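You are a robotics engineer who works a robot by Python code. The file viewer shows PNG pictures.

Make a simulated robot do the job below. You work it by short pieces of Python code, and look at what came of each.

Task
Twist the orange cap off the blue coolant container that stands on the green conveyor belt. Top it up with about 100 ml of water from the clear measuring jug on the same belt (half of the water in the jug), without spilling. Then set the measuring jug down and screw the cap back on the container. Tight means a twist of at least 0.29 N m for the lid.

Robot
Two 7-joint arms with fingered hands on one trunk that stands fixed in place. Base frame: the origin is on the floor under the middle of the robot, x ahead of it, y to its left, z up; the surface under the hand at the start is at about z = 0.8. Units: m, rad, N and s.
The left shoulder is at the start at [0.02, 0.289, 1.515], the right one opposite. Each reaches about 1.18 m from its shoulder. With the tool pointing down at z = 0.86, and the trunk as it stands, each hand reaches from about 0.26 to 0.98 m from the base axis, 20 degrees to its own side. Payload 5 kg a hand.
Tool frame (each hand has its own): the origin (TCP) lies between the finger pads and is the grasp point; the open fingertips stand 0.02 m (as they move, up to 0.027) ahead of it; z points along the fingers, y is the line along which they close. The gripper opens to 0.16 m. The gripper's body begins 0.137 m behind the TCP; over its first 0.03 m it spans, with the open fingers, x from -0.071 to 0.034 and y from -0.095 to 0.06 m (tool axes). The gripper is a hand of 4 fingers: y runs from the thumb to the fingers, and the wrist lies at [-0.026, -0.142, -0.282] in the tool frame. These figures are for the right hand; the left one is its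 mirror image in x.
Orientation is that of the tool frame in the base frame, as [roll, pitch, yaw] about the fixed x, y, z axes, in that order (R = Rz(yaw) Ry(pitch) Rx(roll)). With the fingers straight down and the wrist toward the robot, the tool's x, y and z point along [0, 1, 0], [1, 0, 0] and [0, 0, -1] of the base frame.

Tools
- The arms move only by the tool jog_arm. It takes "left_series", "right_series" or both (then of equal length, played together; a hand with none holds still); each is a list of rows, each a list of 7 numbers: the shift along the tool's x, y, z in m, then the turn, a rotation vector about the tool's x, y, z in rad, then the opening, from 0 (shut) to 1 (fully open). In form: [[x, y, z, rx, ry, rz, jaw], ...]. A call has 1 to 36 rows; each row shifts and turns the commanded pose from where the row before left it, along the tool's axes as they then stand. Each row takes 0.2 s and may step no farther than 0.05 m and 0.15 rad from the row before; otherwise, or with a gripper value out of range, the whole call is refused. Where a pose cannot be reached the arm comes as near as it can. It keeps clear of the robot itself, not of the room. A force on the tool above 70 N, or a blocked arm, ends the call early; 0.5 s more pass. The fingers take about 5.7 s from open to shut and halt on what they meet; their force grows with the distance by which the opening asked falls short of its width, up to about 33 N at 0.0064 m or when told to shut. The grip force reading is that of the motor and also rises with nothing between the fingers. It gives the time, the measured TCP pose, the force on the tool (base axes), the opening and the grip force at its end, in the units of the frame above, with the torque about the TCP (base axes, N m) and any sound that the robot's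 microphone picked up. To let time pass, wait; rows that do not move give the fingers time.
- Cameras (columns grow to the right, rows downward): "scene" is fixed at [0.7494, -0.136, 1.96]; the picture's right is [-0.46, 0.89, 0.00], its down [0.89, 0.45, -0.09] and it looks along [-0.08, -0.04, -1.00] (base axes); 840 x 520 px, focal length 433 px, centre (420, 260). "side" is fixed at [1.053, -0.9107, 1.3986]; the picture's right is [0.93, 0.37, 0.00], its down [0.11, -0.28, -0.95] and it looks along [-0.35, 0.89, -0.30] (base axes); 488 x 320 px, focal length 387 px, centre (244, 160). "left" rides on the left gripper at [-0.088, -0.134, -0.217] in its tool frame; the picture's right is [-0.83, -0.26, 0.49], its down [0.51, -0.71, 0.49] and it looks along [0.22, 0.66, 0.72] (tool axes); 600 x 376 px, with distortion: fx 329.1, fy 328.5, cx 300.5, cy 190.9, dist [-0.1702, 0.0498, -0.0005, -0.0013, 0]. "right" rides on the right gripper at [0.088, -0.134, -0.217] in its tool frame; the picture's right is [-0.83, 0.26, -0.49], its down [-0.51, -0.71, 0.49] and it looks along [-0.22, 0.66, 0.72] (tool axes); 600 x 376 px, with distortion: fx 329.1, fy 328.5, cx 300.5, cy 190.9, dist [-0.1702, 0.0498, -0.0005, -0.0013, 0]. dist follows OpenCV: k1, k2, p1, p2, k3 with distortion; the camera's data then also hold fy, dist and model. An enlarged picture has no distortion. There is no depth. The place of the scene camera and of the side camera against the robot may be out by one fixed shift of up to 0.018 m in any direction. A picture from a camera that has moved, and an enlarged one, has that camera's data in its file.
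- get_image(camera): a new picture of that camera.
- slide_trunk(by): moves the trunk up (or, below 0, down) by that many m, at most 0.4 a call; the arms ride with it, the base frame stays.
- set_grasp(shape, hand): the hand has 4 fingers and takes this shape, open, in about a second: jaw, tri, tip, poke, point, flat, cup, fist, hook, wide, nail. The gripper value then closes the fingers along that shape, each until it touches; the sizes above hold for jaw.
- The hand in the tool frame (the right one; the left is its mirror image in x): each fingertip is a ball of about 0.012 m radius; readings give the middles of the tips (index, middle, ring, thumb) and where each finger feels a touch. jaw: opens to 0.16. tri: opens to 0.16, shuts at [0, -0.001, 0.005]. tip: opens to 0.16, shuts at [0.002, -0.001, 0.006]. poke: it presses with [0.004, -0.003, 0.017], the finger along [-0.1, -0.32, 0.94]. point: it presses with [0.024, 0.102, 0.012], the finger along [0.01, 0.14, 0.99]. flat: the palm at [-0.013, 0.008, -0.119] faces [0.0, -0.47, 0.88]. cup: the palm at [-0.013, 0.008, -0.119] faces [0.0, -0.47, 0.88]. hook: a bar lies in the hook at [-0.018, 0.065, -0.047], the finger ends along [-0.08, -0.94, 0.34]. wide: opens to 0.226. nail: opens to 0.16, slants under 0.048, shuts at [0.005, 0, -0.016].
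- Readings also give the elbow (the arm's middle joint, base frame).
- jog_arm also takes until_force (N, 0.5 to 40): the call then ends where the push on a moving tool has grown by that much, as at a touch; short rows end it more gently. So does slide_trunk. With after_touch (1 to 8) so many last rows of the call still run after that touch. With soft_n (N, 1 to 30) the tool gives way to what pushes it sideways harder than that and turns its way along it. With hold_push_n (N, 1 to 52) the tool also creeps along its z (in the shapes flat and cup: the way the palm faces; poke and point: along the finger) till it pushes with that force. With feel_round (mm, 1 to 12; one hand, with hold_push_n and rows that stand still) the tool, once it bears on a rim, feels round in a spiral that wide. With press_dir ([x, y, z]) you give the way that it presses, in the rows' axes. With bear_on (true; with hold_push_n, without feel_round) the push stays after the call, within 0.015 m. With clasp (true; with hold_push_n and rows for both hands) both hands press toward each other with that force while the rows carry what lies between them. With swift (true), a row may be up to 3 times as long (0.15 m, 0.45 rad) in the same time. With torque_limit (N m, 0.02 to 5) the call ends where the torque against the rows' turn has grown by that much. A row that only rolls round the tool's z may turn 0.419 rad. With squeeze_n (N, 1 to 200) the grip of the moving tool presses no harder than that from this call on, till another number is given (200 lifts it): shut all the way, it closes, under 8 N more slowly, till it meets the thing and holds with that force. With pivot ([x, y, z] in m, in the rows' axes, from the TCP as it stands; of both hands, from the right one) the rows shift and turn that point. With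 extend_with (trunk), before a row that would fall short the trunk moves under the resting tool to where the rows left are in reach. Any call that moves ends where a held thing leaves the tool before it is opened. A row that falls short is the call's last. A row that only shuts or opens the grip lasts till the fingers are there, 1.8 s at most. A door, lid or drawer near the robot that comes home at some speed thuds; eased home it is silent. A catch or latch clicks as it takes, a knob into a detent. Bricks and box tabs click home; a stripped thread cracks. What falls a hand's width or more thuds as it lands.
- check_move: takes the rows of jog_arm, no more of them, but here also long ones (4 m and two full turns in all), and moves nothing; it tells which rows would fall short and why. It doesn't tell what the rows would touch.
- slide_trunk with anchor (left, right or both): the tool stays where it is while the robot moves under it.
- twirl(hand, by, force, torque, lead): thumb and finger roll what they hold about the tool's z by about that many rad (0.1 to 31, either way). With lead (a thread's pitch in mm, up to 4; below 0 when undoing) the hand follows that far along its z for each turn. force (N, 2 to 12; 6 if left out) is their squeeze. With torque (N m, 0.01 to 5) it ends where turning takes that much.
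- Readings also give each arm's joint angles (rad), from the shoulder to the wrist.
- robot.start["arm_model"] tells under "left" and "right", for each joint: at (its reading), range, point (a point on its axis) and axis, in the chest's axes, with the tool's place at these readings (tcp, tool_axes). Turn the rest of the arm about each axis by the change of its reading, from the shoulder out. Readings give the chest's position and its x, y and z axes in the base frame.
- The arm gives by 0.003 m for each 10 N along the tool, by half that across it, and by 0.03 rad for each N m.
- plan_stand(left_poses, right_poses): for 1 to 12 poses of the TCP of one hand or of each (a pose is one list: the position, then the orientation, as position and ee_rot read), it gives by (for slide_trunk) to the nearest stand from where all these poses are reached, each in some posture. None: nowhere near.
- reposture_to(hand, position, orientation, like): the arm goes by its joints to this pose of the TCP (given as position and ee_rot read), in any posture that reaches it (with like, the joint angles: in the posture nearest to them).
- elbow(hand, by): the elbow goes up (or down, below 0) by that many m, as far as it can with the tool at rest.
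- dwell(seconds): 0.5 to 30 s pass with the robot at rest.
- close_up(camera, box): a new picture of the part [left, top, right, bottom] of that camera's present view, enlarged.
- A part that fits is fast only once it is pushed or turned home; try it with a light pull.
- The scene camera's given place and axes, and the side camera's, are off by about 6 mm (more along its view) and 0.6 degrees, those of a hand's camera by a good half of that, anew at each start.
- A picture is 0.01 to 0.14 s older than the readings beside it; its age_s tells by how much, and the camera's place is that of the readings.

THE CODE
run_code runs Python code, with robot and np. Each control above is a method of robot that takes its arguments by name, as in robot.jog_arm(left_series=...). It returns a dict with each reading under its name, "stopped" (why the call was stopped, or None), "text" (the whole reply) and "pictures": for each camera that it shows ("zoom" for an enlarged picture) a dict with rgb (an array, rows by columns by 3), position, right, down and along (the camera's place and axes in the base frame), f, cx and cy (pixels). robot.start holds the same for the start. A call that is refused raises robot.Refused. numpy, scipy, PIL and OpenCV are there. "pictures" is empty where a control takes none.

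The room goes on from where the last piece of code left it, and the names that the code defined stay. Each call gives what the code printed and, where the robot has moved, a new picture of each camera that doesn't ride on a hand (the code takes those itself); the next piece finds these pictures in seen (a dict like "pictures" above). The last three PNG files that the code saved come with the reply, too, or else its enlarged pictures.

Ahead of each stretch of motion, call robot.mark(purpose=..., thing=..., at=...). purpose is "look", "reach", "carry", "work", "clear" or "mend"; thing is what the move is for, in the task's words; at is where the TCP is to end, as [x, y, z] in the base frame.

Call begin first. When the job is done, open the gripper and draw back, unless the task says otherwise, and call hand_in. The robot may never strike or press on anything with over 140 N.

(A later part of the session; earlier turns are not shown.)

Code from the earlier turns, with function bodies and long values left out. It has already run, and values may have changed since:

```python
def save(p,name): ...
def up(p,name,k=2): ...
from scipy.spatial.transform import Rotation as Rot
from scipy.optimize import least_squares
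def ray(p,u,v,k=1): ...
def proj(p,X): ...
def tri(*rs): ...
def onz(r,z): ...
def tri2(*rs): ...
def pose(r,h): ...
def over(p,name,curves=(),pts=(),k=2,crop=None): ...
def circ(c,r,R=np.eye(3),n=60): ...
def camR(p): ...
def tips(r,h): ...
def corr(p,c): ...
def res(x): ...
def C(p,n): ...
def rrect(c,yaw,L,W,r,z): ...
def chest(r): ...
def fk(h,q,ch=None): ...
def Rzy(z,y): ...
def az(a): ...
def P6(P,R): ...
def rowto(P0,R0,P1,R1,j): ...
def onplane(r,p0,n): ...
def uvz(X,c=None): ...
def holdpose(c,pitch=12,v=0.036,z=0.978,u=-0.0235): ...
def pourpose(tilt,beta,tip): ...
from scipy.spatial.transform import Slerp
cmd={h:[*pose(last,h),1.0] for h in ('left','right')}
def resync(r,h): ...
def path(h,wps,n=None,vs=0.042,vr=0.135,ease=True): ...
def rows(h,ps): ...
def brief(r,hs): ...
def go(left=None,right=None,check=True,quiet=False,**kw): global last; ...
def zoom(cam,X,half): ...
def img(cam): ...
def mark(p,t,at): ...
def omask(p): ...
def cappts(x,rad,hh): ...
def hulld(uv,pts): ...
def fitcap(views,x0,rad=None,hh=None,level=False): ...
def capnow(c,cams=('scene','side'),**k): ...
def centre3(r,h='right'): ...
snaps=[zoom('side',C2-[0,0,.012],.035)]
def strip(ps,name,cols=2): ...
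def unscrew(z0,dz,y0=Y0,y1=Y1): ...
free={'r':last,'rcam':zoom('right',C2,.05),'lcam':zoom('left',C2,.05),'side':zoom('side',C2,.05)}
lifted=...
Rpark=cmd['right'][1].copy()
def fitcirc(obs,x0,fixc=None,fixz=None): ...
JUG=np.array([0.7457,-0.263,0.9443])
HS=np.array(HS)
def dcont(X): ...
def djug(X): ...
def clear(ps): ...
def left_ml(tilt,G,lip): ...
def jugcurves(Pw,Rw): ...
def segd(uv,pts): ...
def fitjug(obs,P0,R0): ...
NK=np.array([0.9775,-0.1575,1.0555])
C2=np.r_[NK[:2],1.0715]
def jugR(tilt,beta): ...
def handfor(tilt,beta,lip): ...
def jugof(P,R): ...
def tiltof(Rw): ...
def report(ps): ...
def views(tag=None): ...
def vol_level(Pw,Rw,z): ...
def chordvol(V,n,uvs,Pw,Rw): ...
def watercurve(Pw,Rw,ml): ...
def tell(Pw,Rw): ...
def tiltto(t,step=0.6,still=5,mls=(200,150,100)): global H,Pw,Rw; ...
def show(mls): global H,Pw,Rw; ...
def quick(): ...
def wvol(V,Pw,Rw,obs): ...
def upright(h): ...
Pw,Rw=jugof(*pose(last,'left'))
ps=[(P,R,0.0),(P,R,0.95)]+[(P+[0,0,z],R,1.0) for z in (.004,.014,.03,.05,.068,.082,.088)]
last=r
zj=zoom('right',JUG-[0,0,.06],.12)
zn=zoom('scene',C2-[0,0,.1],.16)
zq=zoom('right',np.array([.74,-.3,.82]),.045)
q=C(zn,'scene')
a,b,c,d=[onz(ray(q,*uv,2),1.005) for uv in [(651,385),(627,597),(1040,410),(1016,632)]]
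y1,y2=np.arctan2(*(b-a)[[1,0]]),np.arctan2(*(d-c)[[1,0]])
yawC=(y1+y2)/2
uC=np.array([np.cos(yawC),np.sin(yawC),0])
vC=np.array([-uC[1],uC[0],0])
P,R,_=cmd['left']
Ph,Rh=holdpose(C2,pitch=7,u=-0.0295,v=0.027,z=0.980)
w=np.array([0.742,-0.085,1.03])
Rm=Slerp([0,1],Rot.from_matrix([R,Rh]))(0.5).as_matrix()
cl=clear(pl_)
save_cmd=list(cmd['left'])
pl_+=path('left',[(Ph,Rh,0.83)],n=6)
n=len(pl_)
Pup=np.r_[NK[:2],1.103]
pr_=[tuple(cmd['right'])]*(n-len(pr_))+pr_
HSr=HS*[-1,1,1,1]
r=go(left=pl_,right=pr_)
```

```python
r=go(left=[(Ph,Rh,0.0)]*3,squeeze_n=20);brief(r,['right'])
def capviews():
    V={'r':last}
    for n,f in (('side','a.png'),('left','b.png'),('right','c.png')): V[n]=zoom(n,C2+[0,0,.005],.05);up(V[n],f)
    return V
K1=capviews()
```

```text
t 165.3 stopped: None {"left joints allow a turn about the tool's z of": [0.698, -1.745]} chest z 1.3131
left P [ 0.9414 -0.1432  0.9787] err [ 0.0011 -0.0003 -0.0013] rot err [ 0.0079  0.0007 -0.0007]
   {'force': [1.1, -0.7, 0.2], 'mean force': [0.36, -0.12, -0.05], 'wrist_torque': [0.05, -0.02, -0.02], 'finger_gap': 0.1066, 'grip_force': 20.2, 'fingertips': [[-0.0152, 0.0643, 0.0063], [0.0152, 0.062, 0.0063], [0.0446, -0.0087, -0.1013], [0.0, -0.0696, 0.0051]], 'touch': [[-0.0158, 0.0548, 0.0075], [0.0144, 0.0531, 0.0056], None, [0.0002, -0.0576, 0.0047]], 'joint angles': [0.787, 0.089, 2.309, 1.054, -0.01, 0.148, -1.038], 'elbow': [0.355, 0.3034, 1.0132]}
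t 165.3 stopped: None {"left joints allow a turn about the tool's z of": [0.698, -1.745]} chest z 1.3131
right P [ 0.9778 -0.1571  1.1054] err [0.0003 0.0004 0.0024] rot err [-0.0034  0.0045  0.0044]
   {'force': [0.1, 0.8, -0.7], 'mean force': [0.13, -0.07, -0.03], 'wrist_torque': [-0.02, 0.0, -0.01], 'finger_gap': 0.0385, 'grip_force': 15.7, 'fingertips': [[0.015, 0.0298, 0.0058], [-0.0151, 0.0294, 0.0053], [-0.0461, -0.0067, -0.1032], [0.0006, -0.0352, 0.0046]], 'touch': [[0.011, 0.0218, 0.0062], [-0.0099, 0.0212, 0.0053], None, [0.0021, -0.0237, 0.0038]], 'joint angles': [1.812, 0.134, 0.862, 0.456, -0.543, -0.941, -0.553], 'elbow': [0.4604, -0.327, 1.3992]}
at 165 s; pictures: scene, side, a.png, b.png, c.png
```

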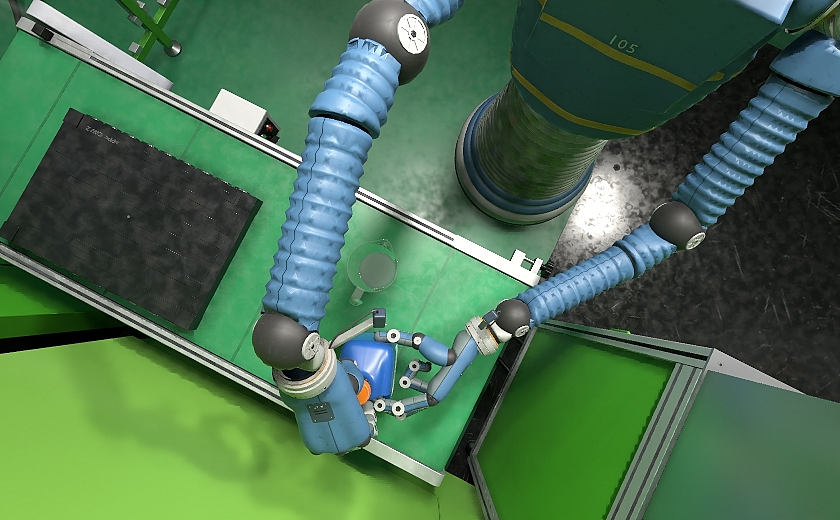

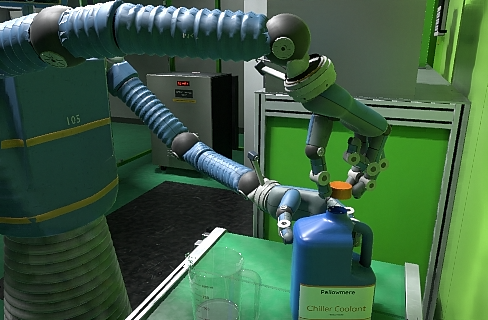

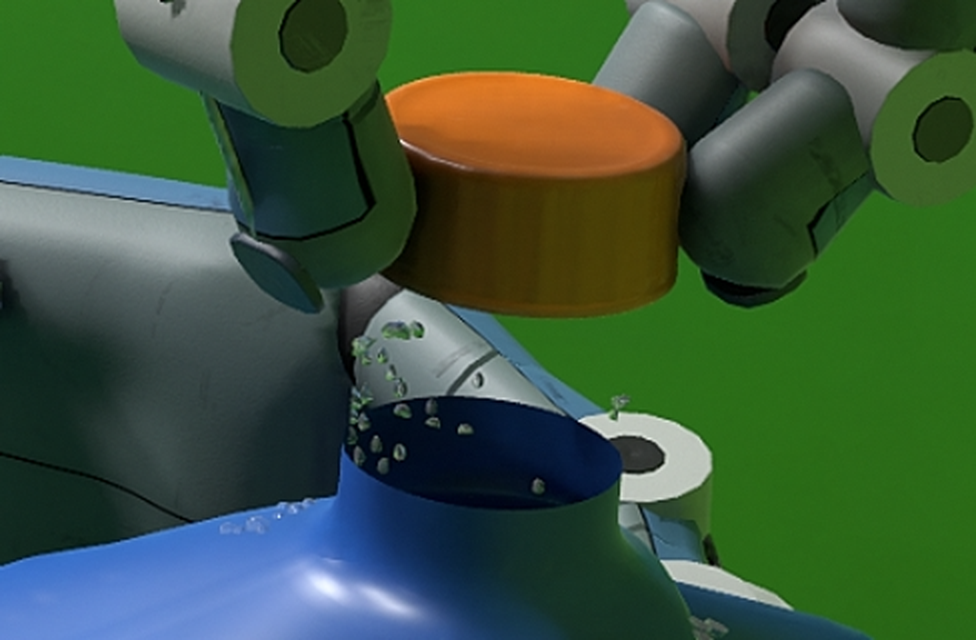

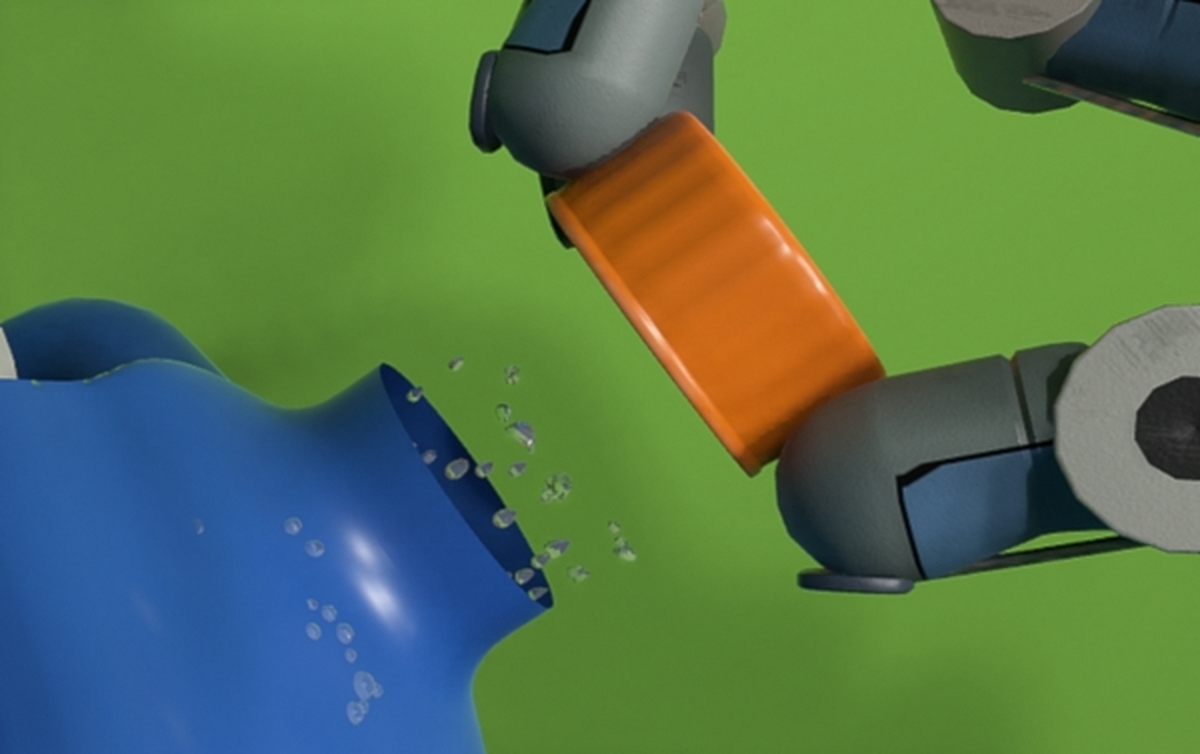

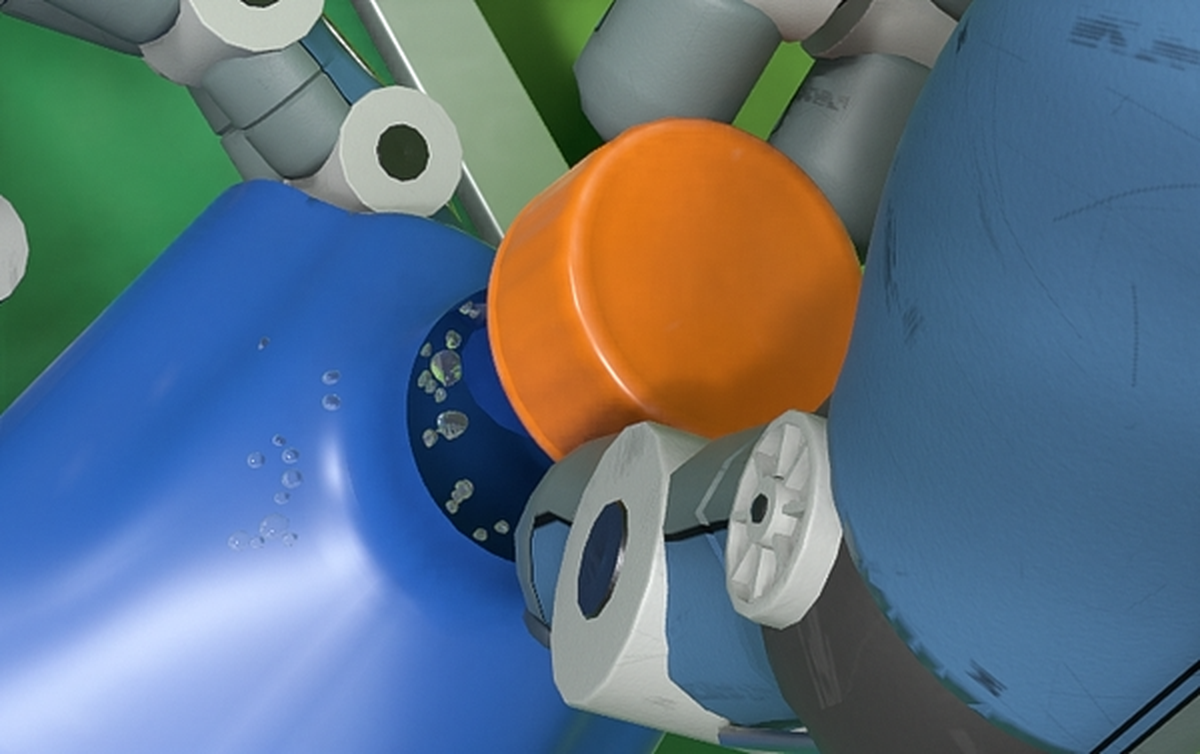

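```python
def rel(V,sn,ln,sc,lc):
    s,l=C(V['side'],'side'),C(V['left'],'left')
    N=tri(ray(s,*sn,2),ray(l,*ln,2))[0];B=tri(ray(s,*sc,2),ray(l,*lc,2))[0];print('neck',N,'cap-neck',B-N,'tcp',V['r']['right_position']);return B-N
d0=rel(lifted,(498,448),(455.5,466.5),(502,279),(630,358));d1=rel(K1,(483,453),(467.5,485.5),(527,258),(650,336))
def caponly(V,c):
    return fitcap([('side',V['side']),('left',V['left'])],c,rad=.0235,hh=.0211)
print(caponly(K1,np.r_[NK[:2],1.108]))
```

```text
Traceback (most recent call last):
  File "code58", line 4, in <module>
    d0=rel(lifted,(498,448),(455.5,466.5),(502,279),(630,358));d1=rel(K1,(483,453),(467.5,485.5),(527,258),(650,336))
  File "code58", line 2, in rel
    s,l=C(V['side'],'side'),C(V['left'],'left')
                              ~^^^^^^^^
KeyError: 'left'
at 165 s; pictures: none, as the robot has not moved
```

```python
lifted['left']=lifted['lcam']
d0=rel(lifted,(498,448),(455.5,466.5),(502,279),(630,358));d1=rel(K1,(483,453),(467.5,485.5),(527,258),(650,336))
print(fitcap([('side',K1['side']),('left',K1['left'])],np.r_[NK[:2],1.108],rad=.0235,hh=.0211))
print(fitcap([('side',lifted['side']),('left',lifted['left'])],np.r_[NK[:2],1.103],rad=.0235,hh=.0211), free['r']['right_position'])
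```

```text
neck [ 0.9749 -0.1604  1.0544] cap-neck [-0.0012 -0.0001  0.0286] tcp [0.9723, -0.1606, 1.1007]
neck [ 0.9774 -0.1599  1.0552] cap-neck [0.0043 0.001  0.0326] tcp [0.9778, -0.1571, 1.1054]
(array([ 0.9776, -0.1536,  1.1093, -0.0321, -0.0456,  0.0235,  0.022 ]), 1.4164734098888518)
(array([ 0.9776, -0.1632,  1.1022,  0.049 ,  0.0742,  0.0235,  0.022 ]), 4.040005449769847) [0.9713, -0.1612, 1.0714]
at 165 s; pictures: none, as the robot has not moved
```

```python
def neckR(p,uv,z=1.0555):
    q=C(p,'right');X=np.array([onz(ray(q,*a,2),z)[:2] for a in uv]);return least_squares(lambda c:np.linalg.norm(X-c,axis=1)-.021,NK[:2]).x
nR=neckR(K1['right'],[(408,400),(420,345),(450,305),(485,290),(420,470),(455,525),(505,558)])
q=C(K1['right'],'right');X=np.array([onz(ray(q,*a,2),1.0555+d1[2])[:2] for a in [(488,310),(500,245),(535,195),(500,380),(530,435),(552,460)]]);cR=least_squares(lambda c:np.linalg.norm(X-c,axis=1)-.0236,NK[:2]).x
print(nR,cR,cR-nR)
dd=np.array([0.0046,(d1[1]+(cR-nR)[1])/2]);print(dd)
resync(last,'right');P=cmd['right'][0];cmd['right'][1]=Rpark
P1=np.r_[P[:2]-dd,1.0915]
mark('carry','orange cap',np.r_[P1[:2],1.0705])
r=go(right=path('right',[(P1,Rpark,0.0)],n=4))
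K2=capviews()
```

```text
[ 0.9768 -0.1582] [ 0.9786 -0.1561] [0.0018 0.0021]
[0.0046 0.0015]
t 166.7 stopped: None {"right joints allow a turn about the tool's z of": [1.396, 0.0]} chest z 1.3131
right P [ 0.9723 -0.1582  1.0912] err [-0.0009  0.0004 -0.0003] rot err [0.0043 0.0025 0.0024]
   {'force': [-0.6, 0.2, -0.2], 'wrist_torque': [-0.02, -0.02, -0.01], 'finger_gap': 0.0385, 'grip_force': 15.6, 'fingertips': [[0.015, 0.0298, 0.0058], [-0.0151, 0.0294, 0.0053], [-0.0461, -0.0067, -0.1032], [0.0006, -0.0352, 0.0046]], 'touch': [[0.0107, 0.0212, 0.0066], [-0.0104, 0.0202, 0.0061], None, [0.0024, -0.0236, 0.0037]], 'joint angles': [1.833, 0.178, 0.846, 0.569, -0.552, -0.866, -0.529], 'elbow': [0.4548, -0.3435, 1.4067]}
at 167 s; pictures: scene, side, a.png, b.png, c.png
```

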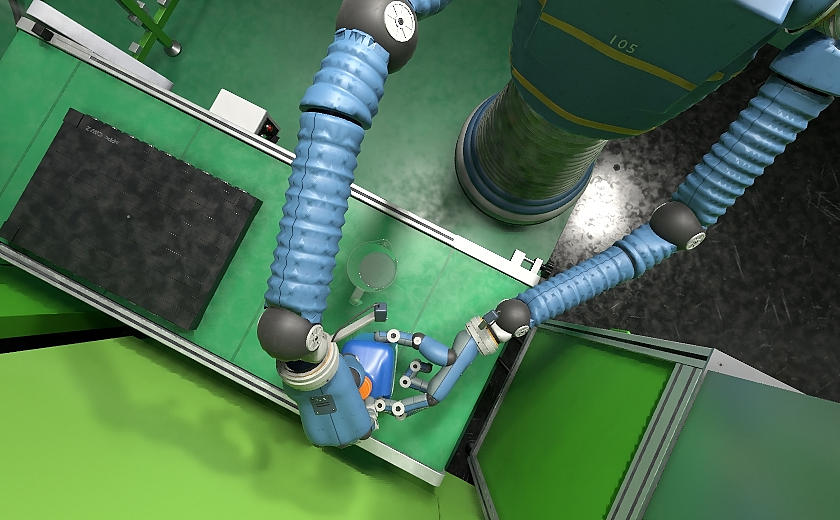

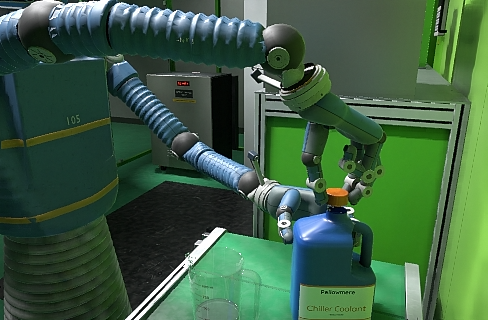

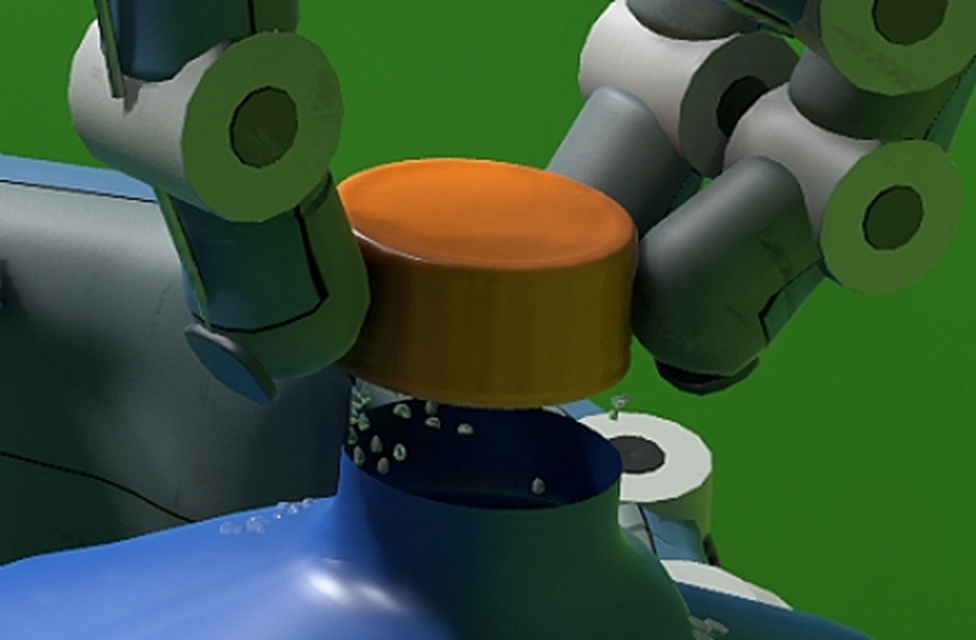

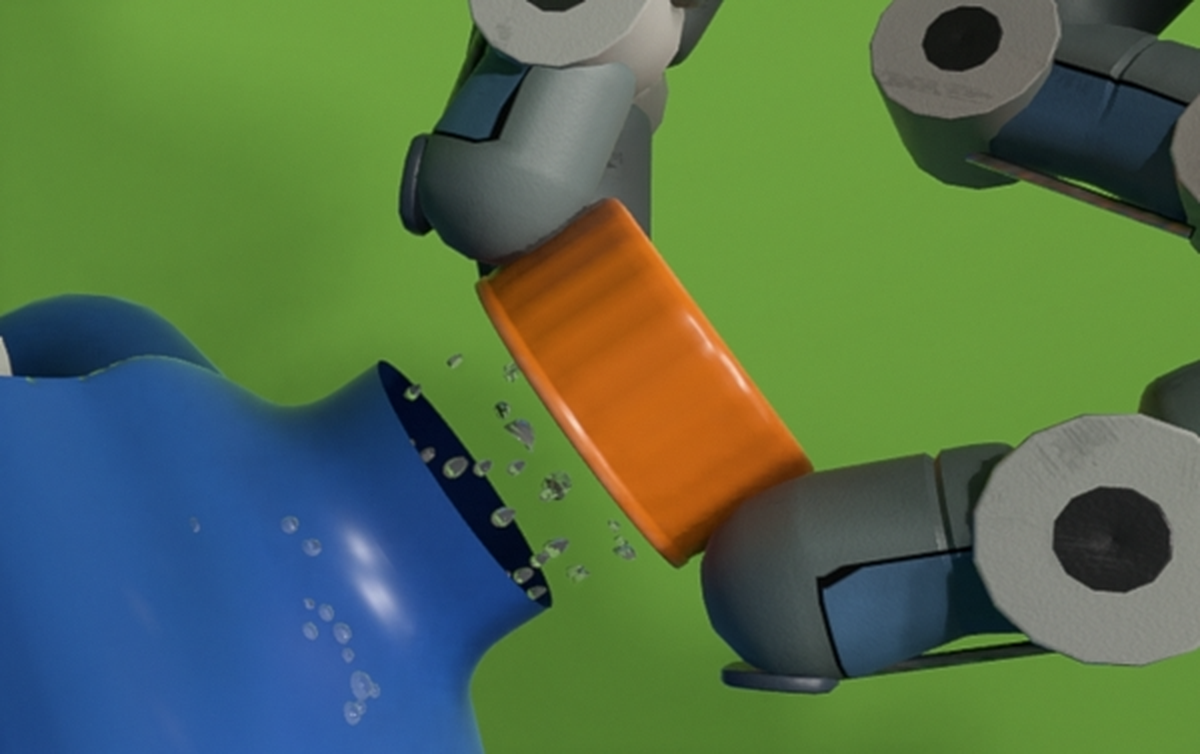

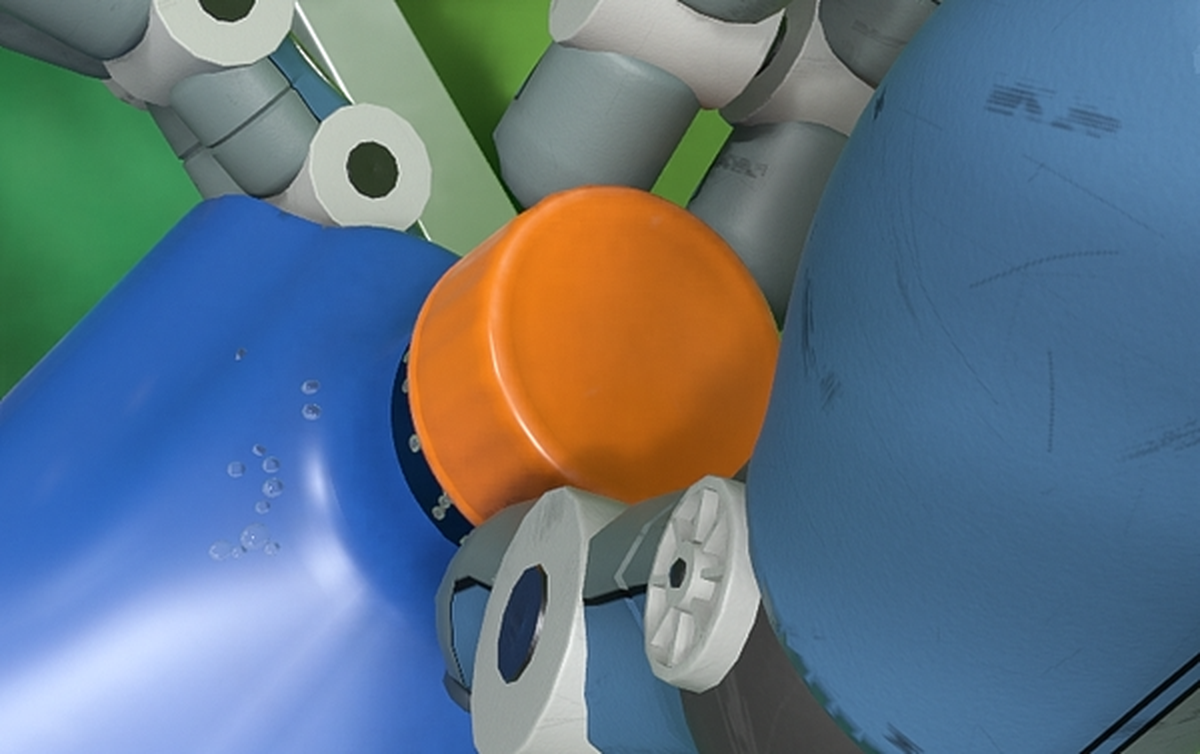

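```python
d2=rel(K2,(483,453),(466,484),(479,347),(579,427))
P=cmd['right'][0]-np.r_[np.clip(d2[:2],-.0015,.0015)*0.9,0]
r=go(right=[(P-[0,0,z],Rpark,0.0) for z in (.001,.003,.005,.008,.011,.014,.017,.019,.021,.0225,.024,.0255)],until_force=5);brief(r,['left'])
K3=capviews();strip([snaps[-1],zoom('side',C2-[0,0,.012],.035)],'a.png')
```

```text
neck [ 0.9774 -0.1598  1.0552] cap-neck [-0.0017 -0.0012  0.0177] tcp [0.9723, -0.1582, 1.0912]
t 168.5 stopped: stopped in row 7 (right hand): the force on the tool changed by as much as was asked; the commanded pose now lies on the row's line, as far along as the tool got {"right joints allow a turn about the tool's z of": [1.396, 0.0], 'stopped in row 7 (right hand)': "the force on the tool changed by as much as was asked; the commanded pose now lies on the row's line, as far along as the tool got"} chest z 1.3131
right P [ 0.9739 -0.1564  1.0859] err [-0.0006  0.0011  0.0199] rot err [0.0049 0.0017 0.0044]
   {'force': [0.1, 0.6, 1.3], 'wrist_torque': [0.01, -0.01, -0.01], 'finger_gap': 0.0377, 'grip_force': 21.9, 'fingertips': [[0.015, 0.0298, 0.0058], [-0.0151, 0.0294, 0.0053], [-0.0461, -0.0067, -0.1032], [-0.0006, -0.0343, 0.0042]], 'touch': [[0.0116, 0.0217, 0.0064], [-0.0107, 0.0212, 0.0057], None, [0.0019, -0.0238, 0.0038]], 'joint angles': [1.824, 0.175, 0.845, 0.562, -0.546, -0.862, -0.534], 'elbow': [0.4563, -0.3421, 1.4013]}
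t 168.5 stopped: stopped in row 7 (right hand): the force on the tool changed by as much as was asked; the commanded pose now lies on the row's line, as far along as the tool got {"right joints allow a turn about the tool's z of": [1.396, 0.0], 'stopped in row 7 (right hand)': "the force on the tool changed by as much as was asked; the commanded pose now lies on the row's line, as far along as the tool got"} chest z 1.3131
left P [ 0.9415 -0.1432  0.9788] err [ 0.0012 -0.0003 -0.0012] rot err [0.0073 0.0023 0.0004]
   {'force': [0.7, -0.7, 0.2], 'wrist_torque': [0.02, 0.02, 0.03], 'finger_gap': 0.1067, 'grip_force': 19.9, 'fingertips': [[-0.0152, 0.0643, 0.0063], [0.0152, 0.062, 0.0063], [0.0453, -0.0071, -0.1032], [0.0, -0.0686, 0.0051]], 'touch': [[-0.0158, 0.0558, 0.0068], [0.0141, 0.0527, 0.0052], None, [0.0007, -0.0581, 0.0053]], 'joint angles': [0.789, 0.089, 2.307, 1.054, -0.009, 0.15, -1.037], 'elbow': [0.3546, 0.3029, 1.0141]}
at 168 s; pictures: scene, side, b.png, c.png, a.png
```

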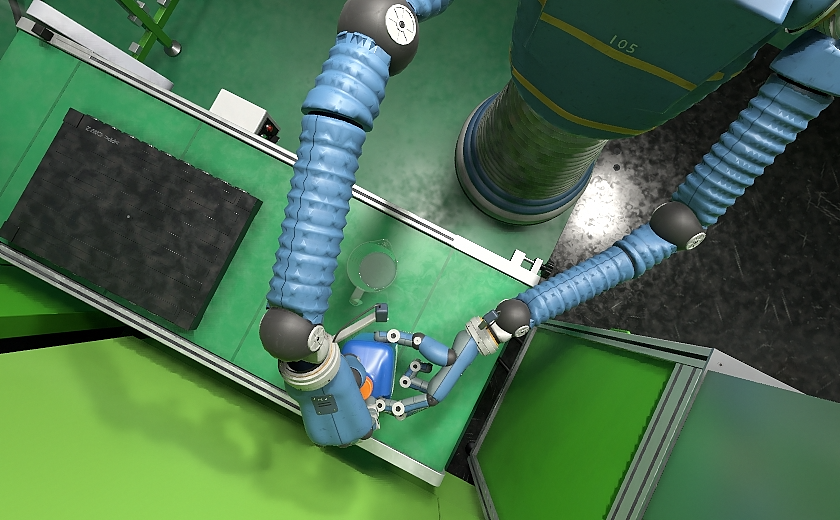

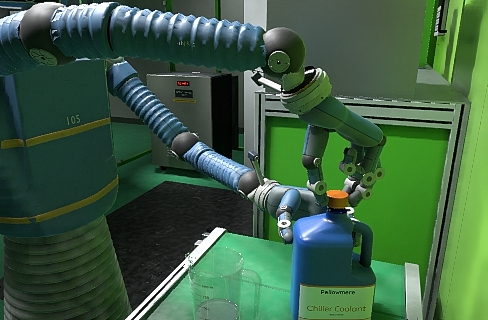

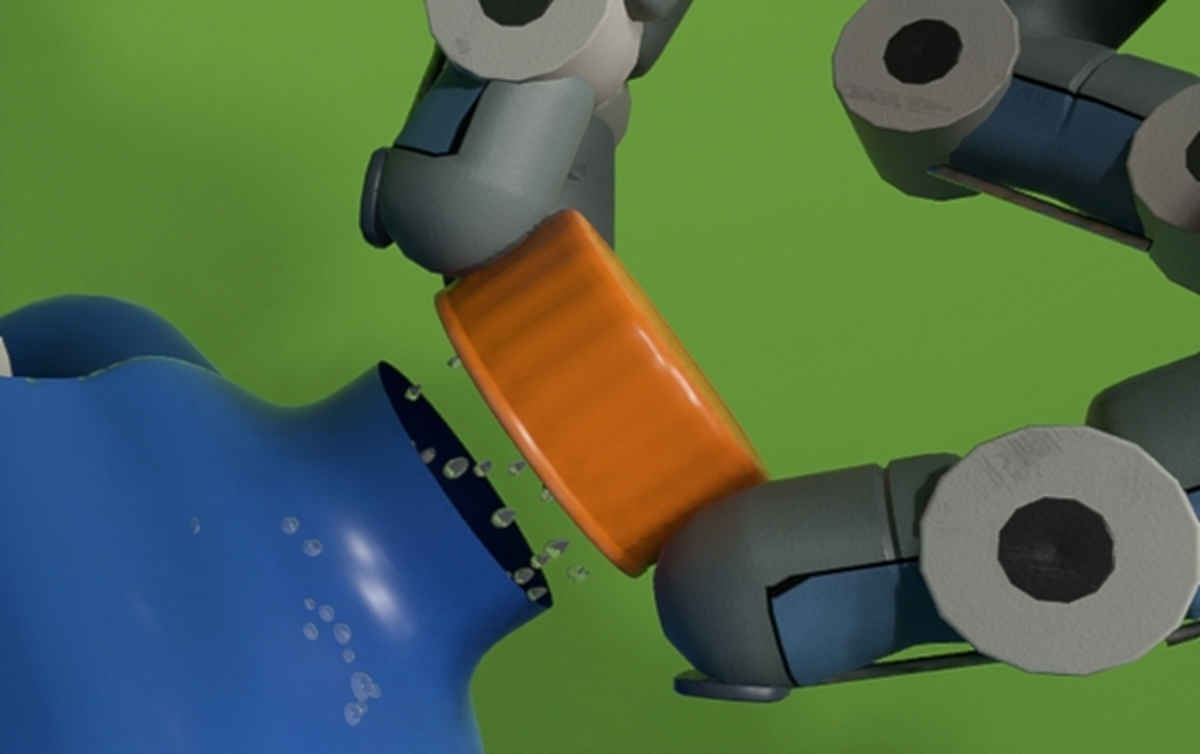

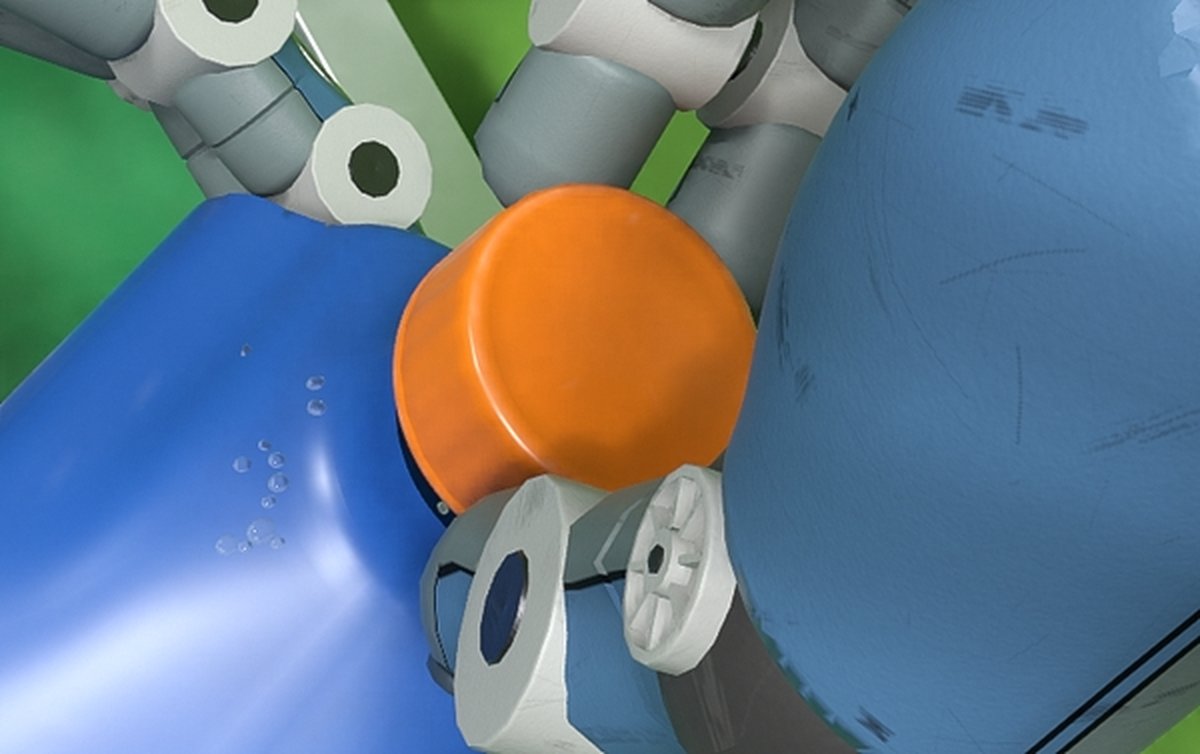

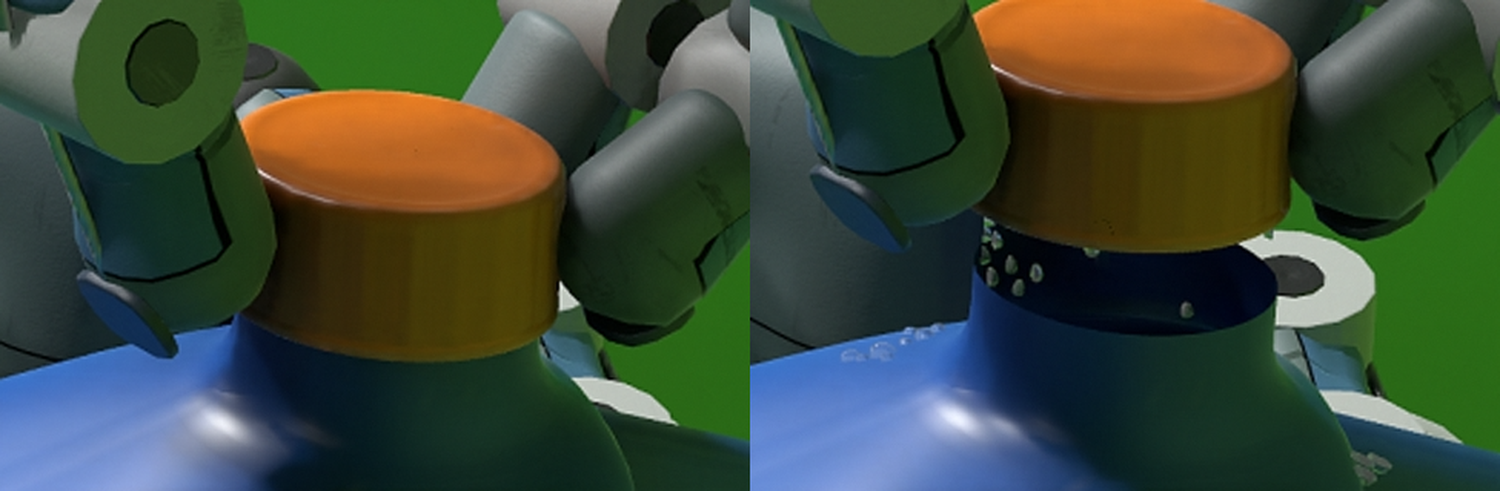

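```python
zs=zoom('side',C2-[0,0,.008],.022);zl=K3['left']
up(zs,'a.png')
s,l=C(zoom('side',C2-[0,0,.012],.035),'side'),C(zl,'left');k=750/488
N=tri(ray(s,1125.5-750,273,k),ray(l,466,484,2))[0];B=tri(ray(s,1290-169-750,187,k),ray(l,535.5,436.5,2))[0];print(N,B-N)
zc=zoom('scene',C2,.05);over(C(zc,'scene'),'b.png',[circ(np.r_[NK[:2],1.0885],.0232),circ(np.r_[NK[:2],1.0677],.0236)])
```

```text
[ 0.9772 -0.1596  1.0553] [-0.0017  0.0015  0.0122]
at 168 s; pictures: a.png, b.png
```

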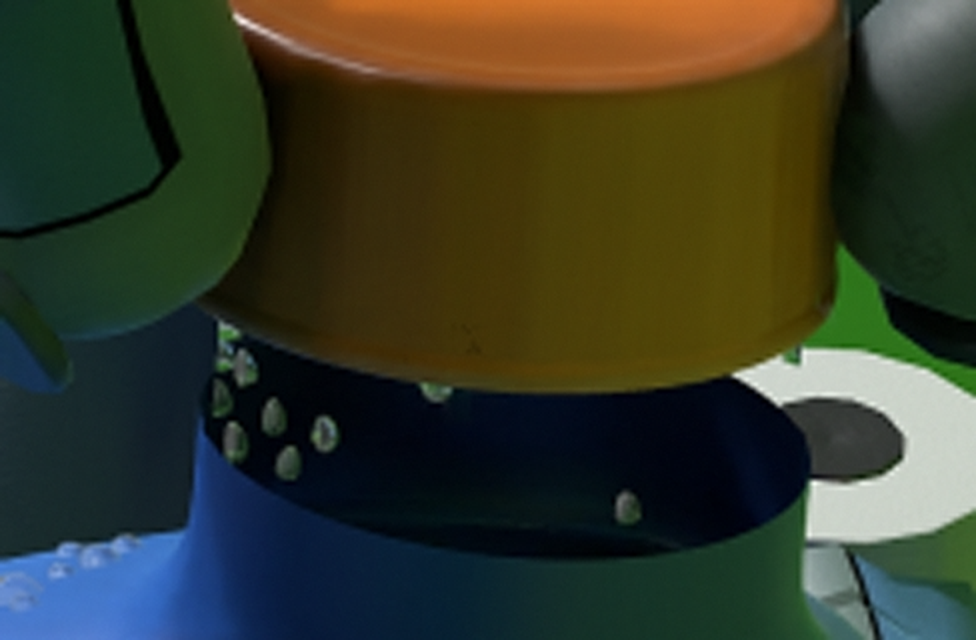

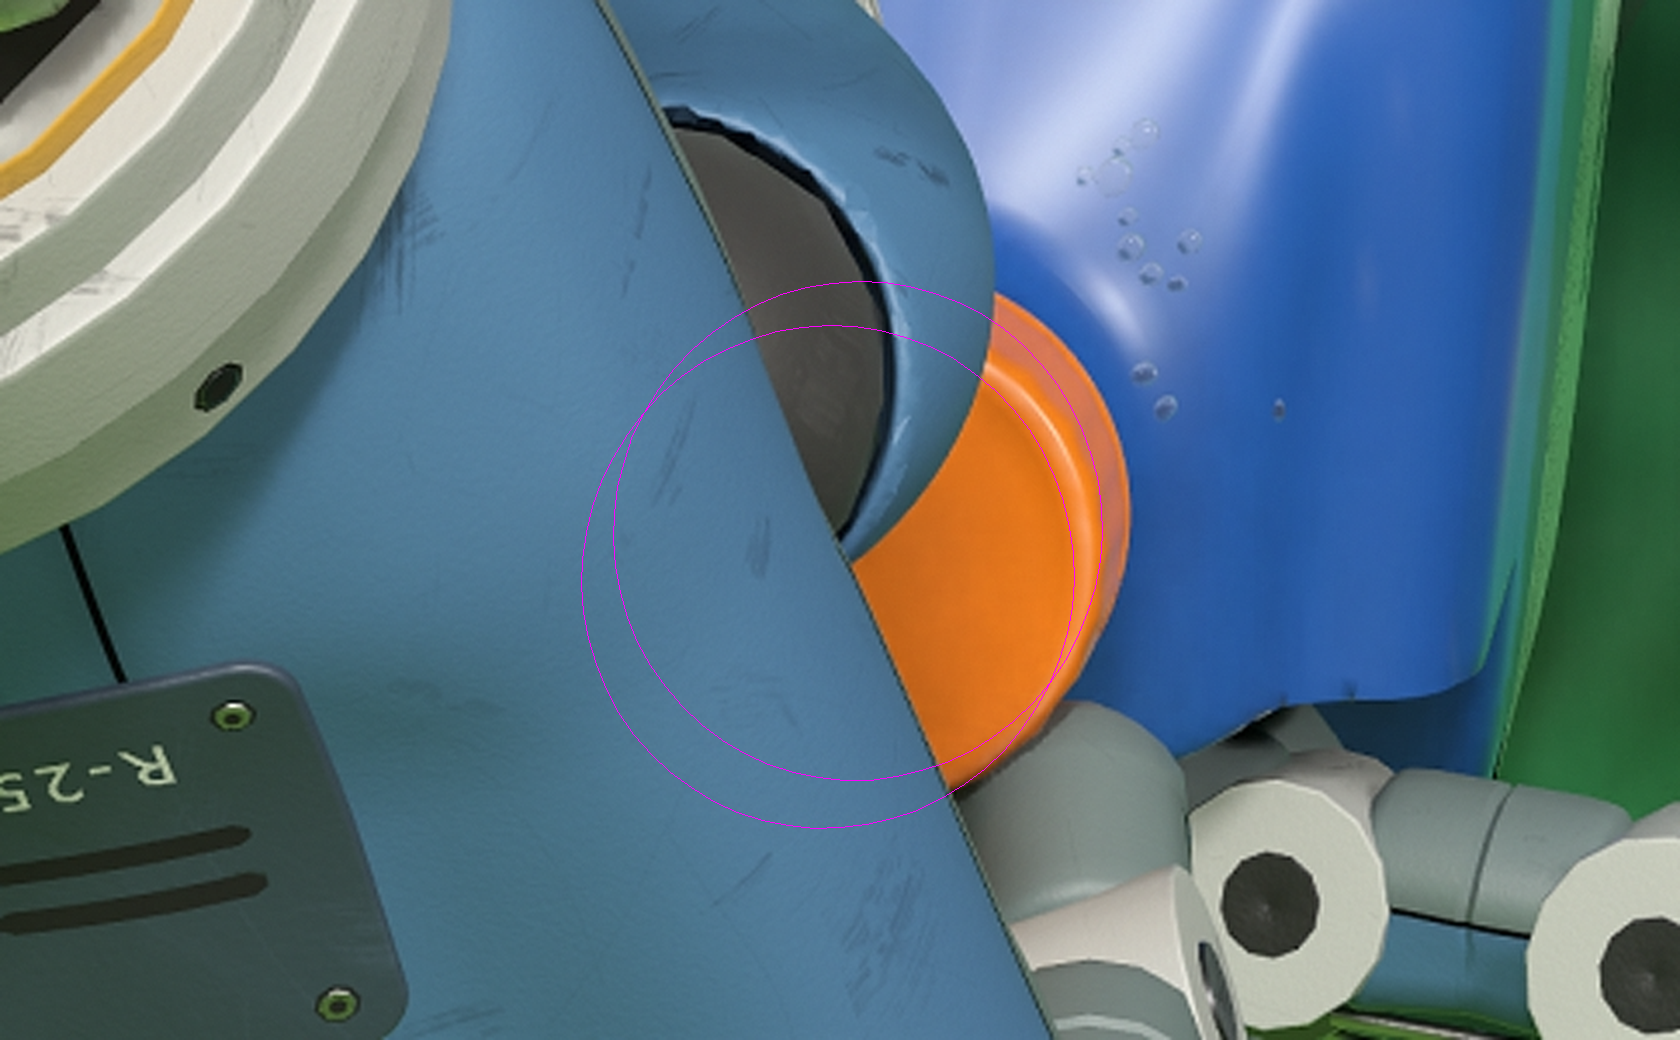

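```python
P,R,_=cmd['right'];R=Rot.from_rotvec([-.003,0,0]).as_matrix()@R;P=P+[.0019,-.0014,0]
r=go(right=[(P-[0,0,z],R,0.0) for z in (-.001,-.001,0,.001,.0025,.004,.006,.009,.012,.014,.0155,.017,.0185,.02)],until_force=5);brief(r,['left'])
K3=capviews();strip([snaps[-1],zoom('side',C2-[0,0,.012],.035)],'a.png')
```

```text
t 172.1 stopped: stopped in row 14 (right hand): the force on the tool changed by as much as was asked; the commanded pose now lies on the row's line, as far along as the tool got {"right joints allow a turn about the tool's z of": [1.396, 0.0], 'stopped in row 14 (right hand)': "the force on the tool changed by as much as was asked; the commanded pose now lies on the row's line, as far along as the tool got"} chest z 1.3131
right P [ 0.9755 -0.1584  1.0693] err [-0.0003 -0.0006  0.0034] rot err [-0.0037 -0.0011  0.002 ]
   {'force': [-1.1, -1.0, 0.8], 'wrist_torque': [0.02, 0.01, 0.08], 'finger_gap': 0.0366, 'grip_force': 21.8, 'fingertips': [[0.015, 0.0298, 0.0058], [-0.0155, 0.029, 0.006], [-0.0461, -0.0067, -0.1032], [-0.0002, -0.0329, 0.0053]], 'touch': [[0.0109, 0.0224, 0.0057], [-0.0099, 0.0215, 0.0057], None, [0.0022, -0.0237, 0.005]], 'joint angles': [1.799, 0.166, 0.841, 0.541, -0.539, -0.857, -0.553], 'elbow': [0.4591, -0.336, 1.3934]}
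t 172.1 stopped: stopped in row 14 (right hand): the force on the tool changed by as much as was asked; the commanded pose now lies on the row's line, as far along as the tool got {"right joints allow a turn about the tool's z of": [1.396, 0.0], 'stopped in row 14 (right hand)': "the force on the tool changed by as much as was asked; the commanded pose now lies on the row's line, as far along as the tool got"} chest z 1.3131
left P [ 0.9415 -0.1431  0.9789] err [ 0.0012 -0.0002 -0.0011] rot err [0.0073 0.0023 0.0004]
   {'force': [2.1, -1.1, 0.1], 'wrist_torque': [0.05, 0.04, 0.01], 'finger_gap': 0.1068, 'grip_force': 20.0, 'fingertips': [[-0.0152, 0.0643, 0.0063], [0.0152, 0.062, 0.0063], [0.0453, -0.0071, -0.1032], [0.0, -0.0686, 0.0051]], 'touch': [[-0.0164, 0.0548, 0.0066], [0.0141, 0.052, 0.0058], None, [0.0008, -0.0579, 0.0048]], 'joint angles': [0.789, 0.091, 2.306, 1.054, -0.009, 0.148, -1.037], 'elbow': [0.3547, 0.3017, 1.0126]}
at 172 s; pictures: scene, side, b.png, c.png, a.png
```

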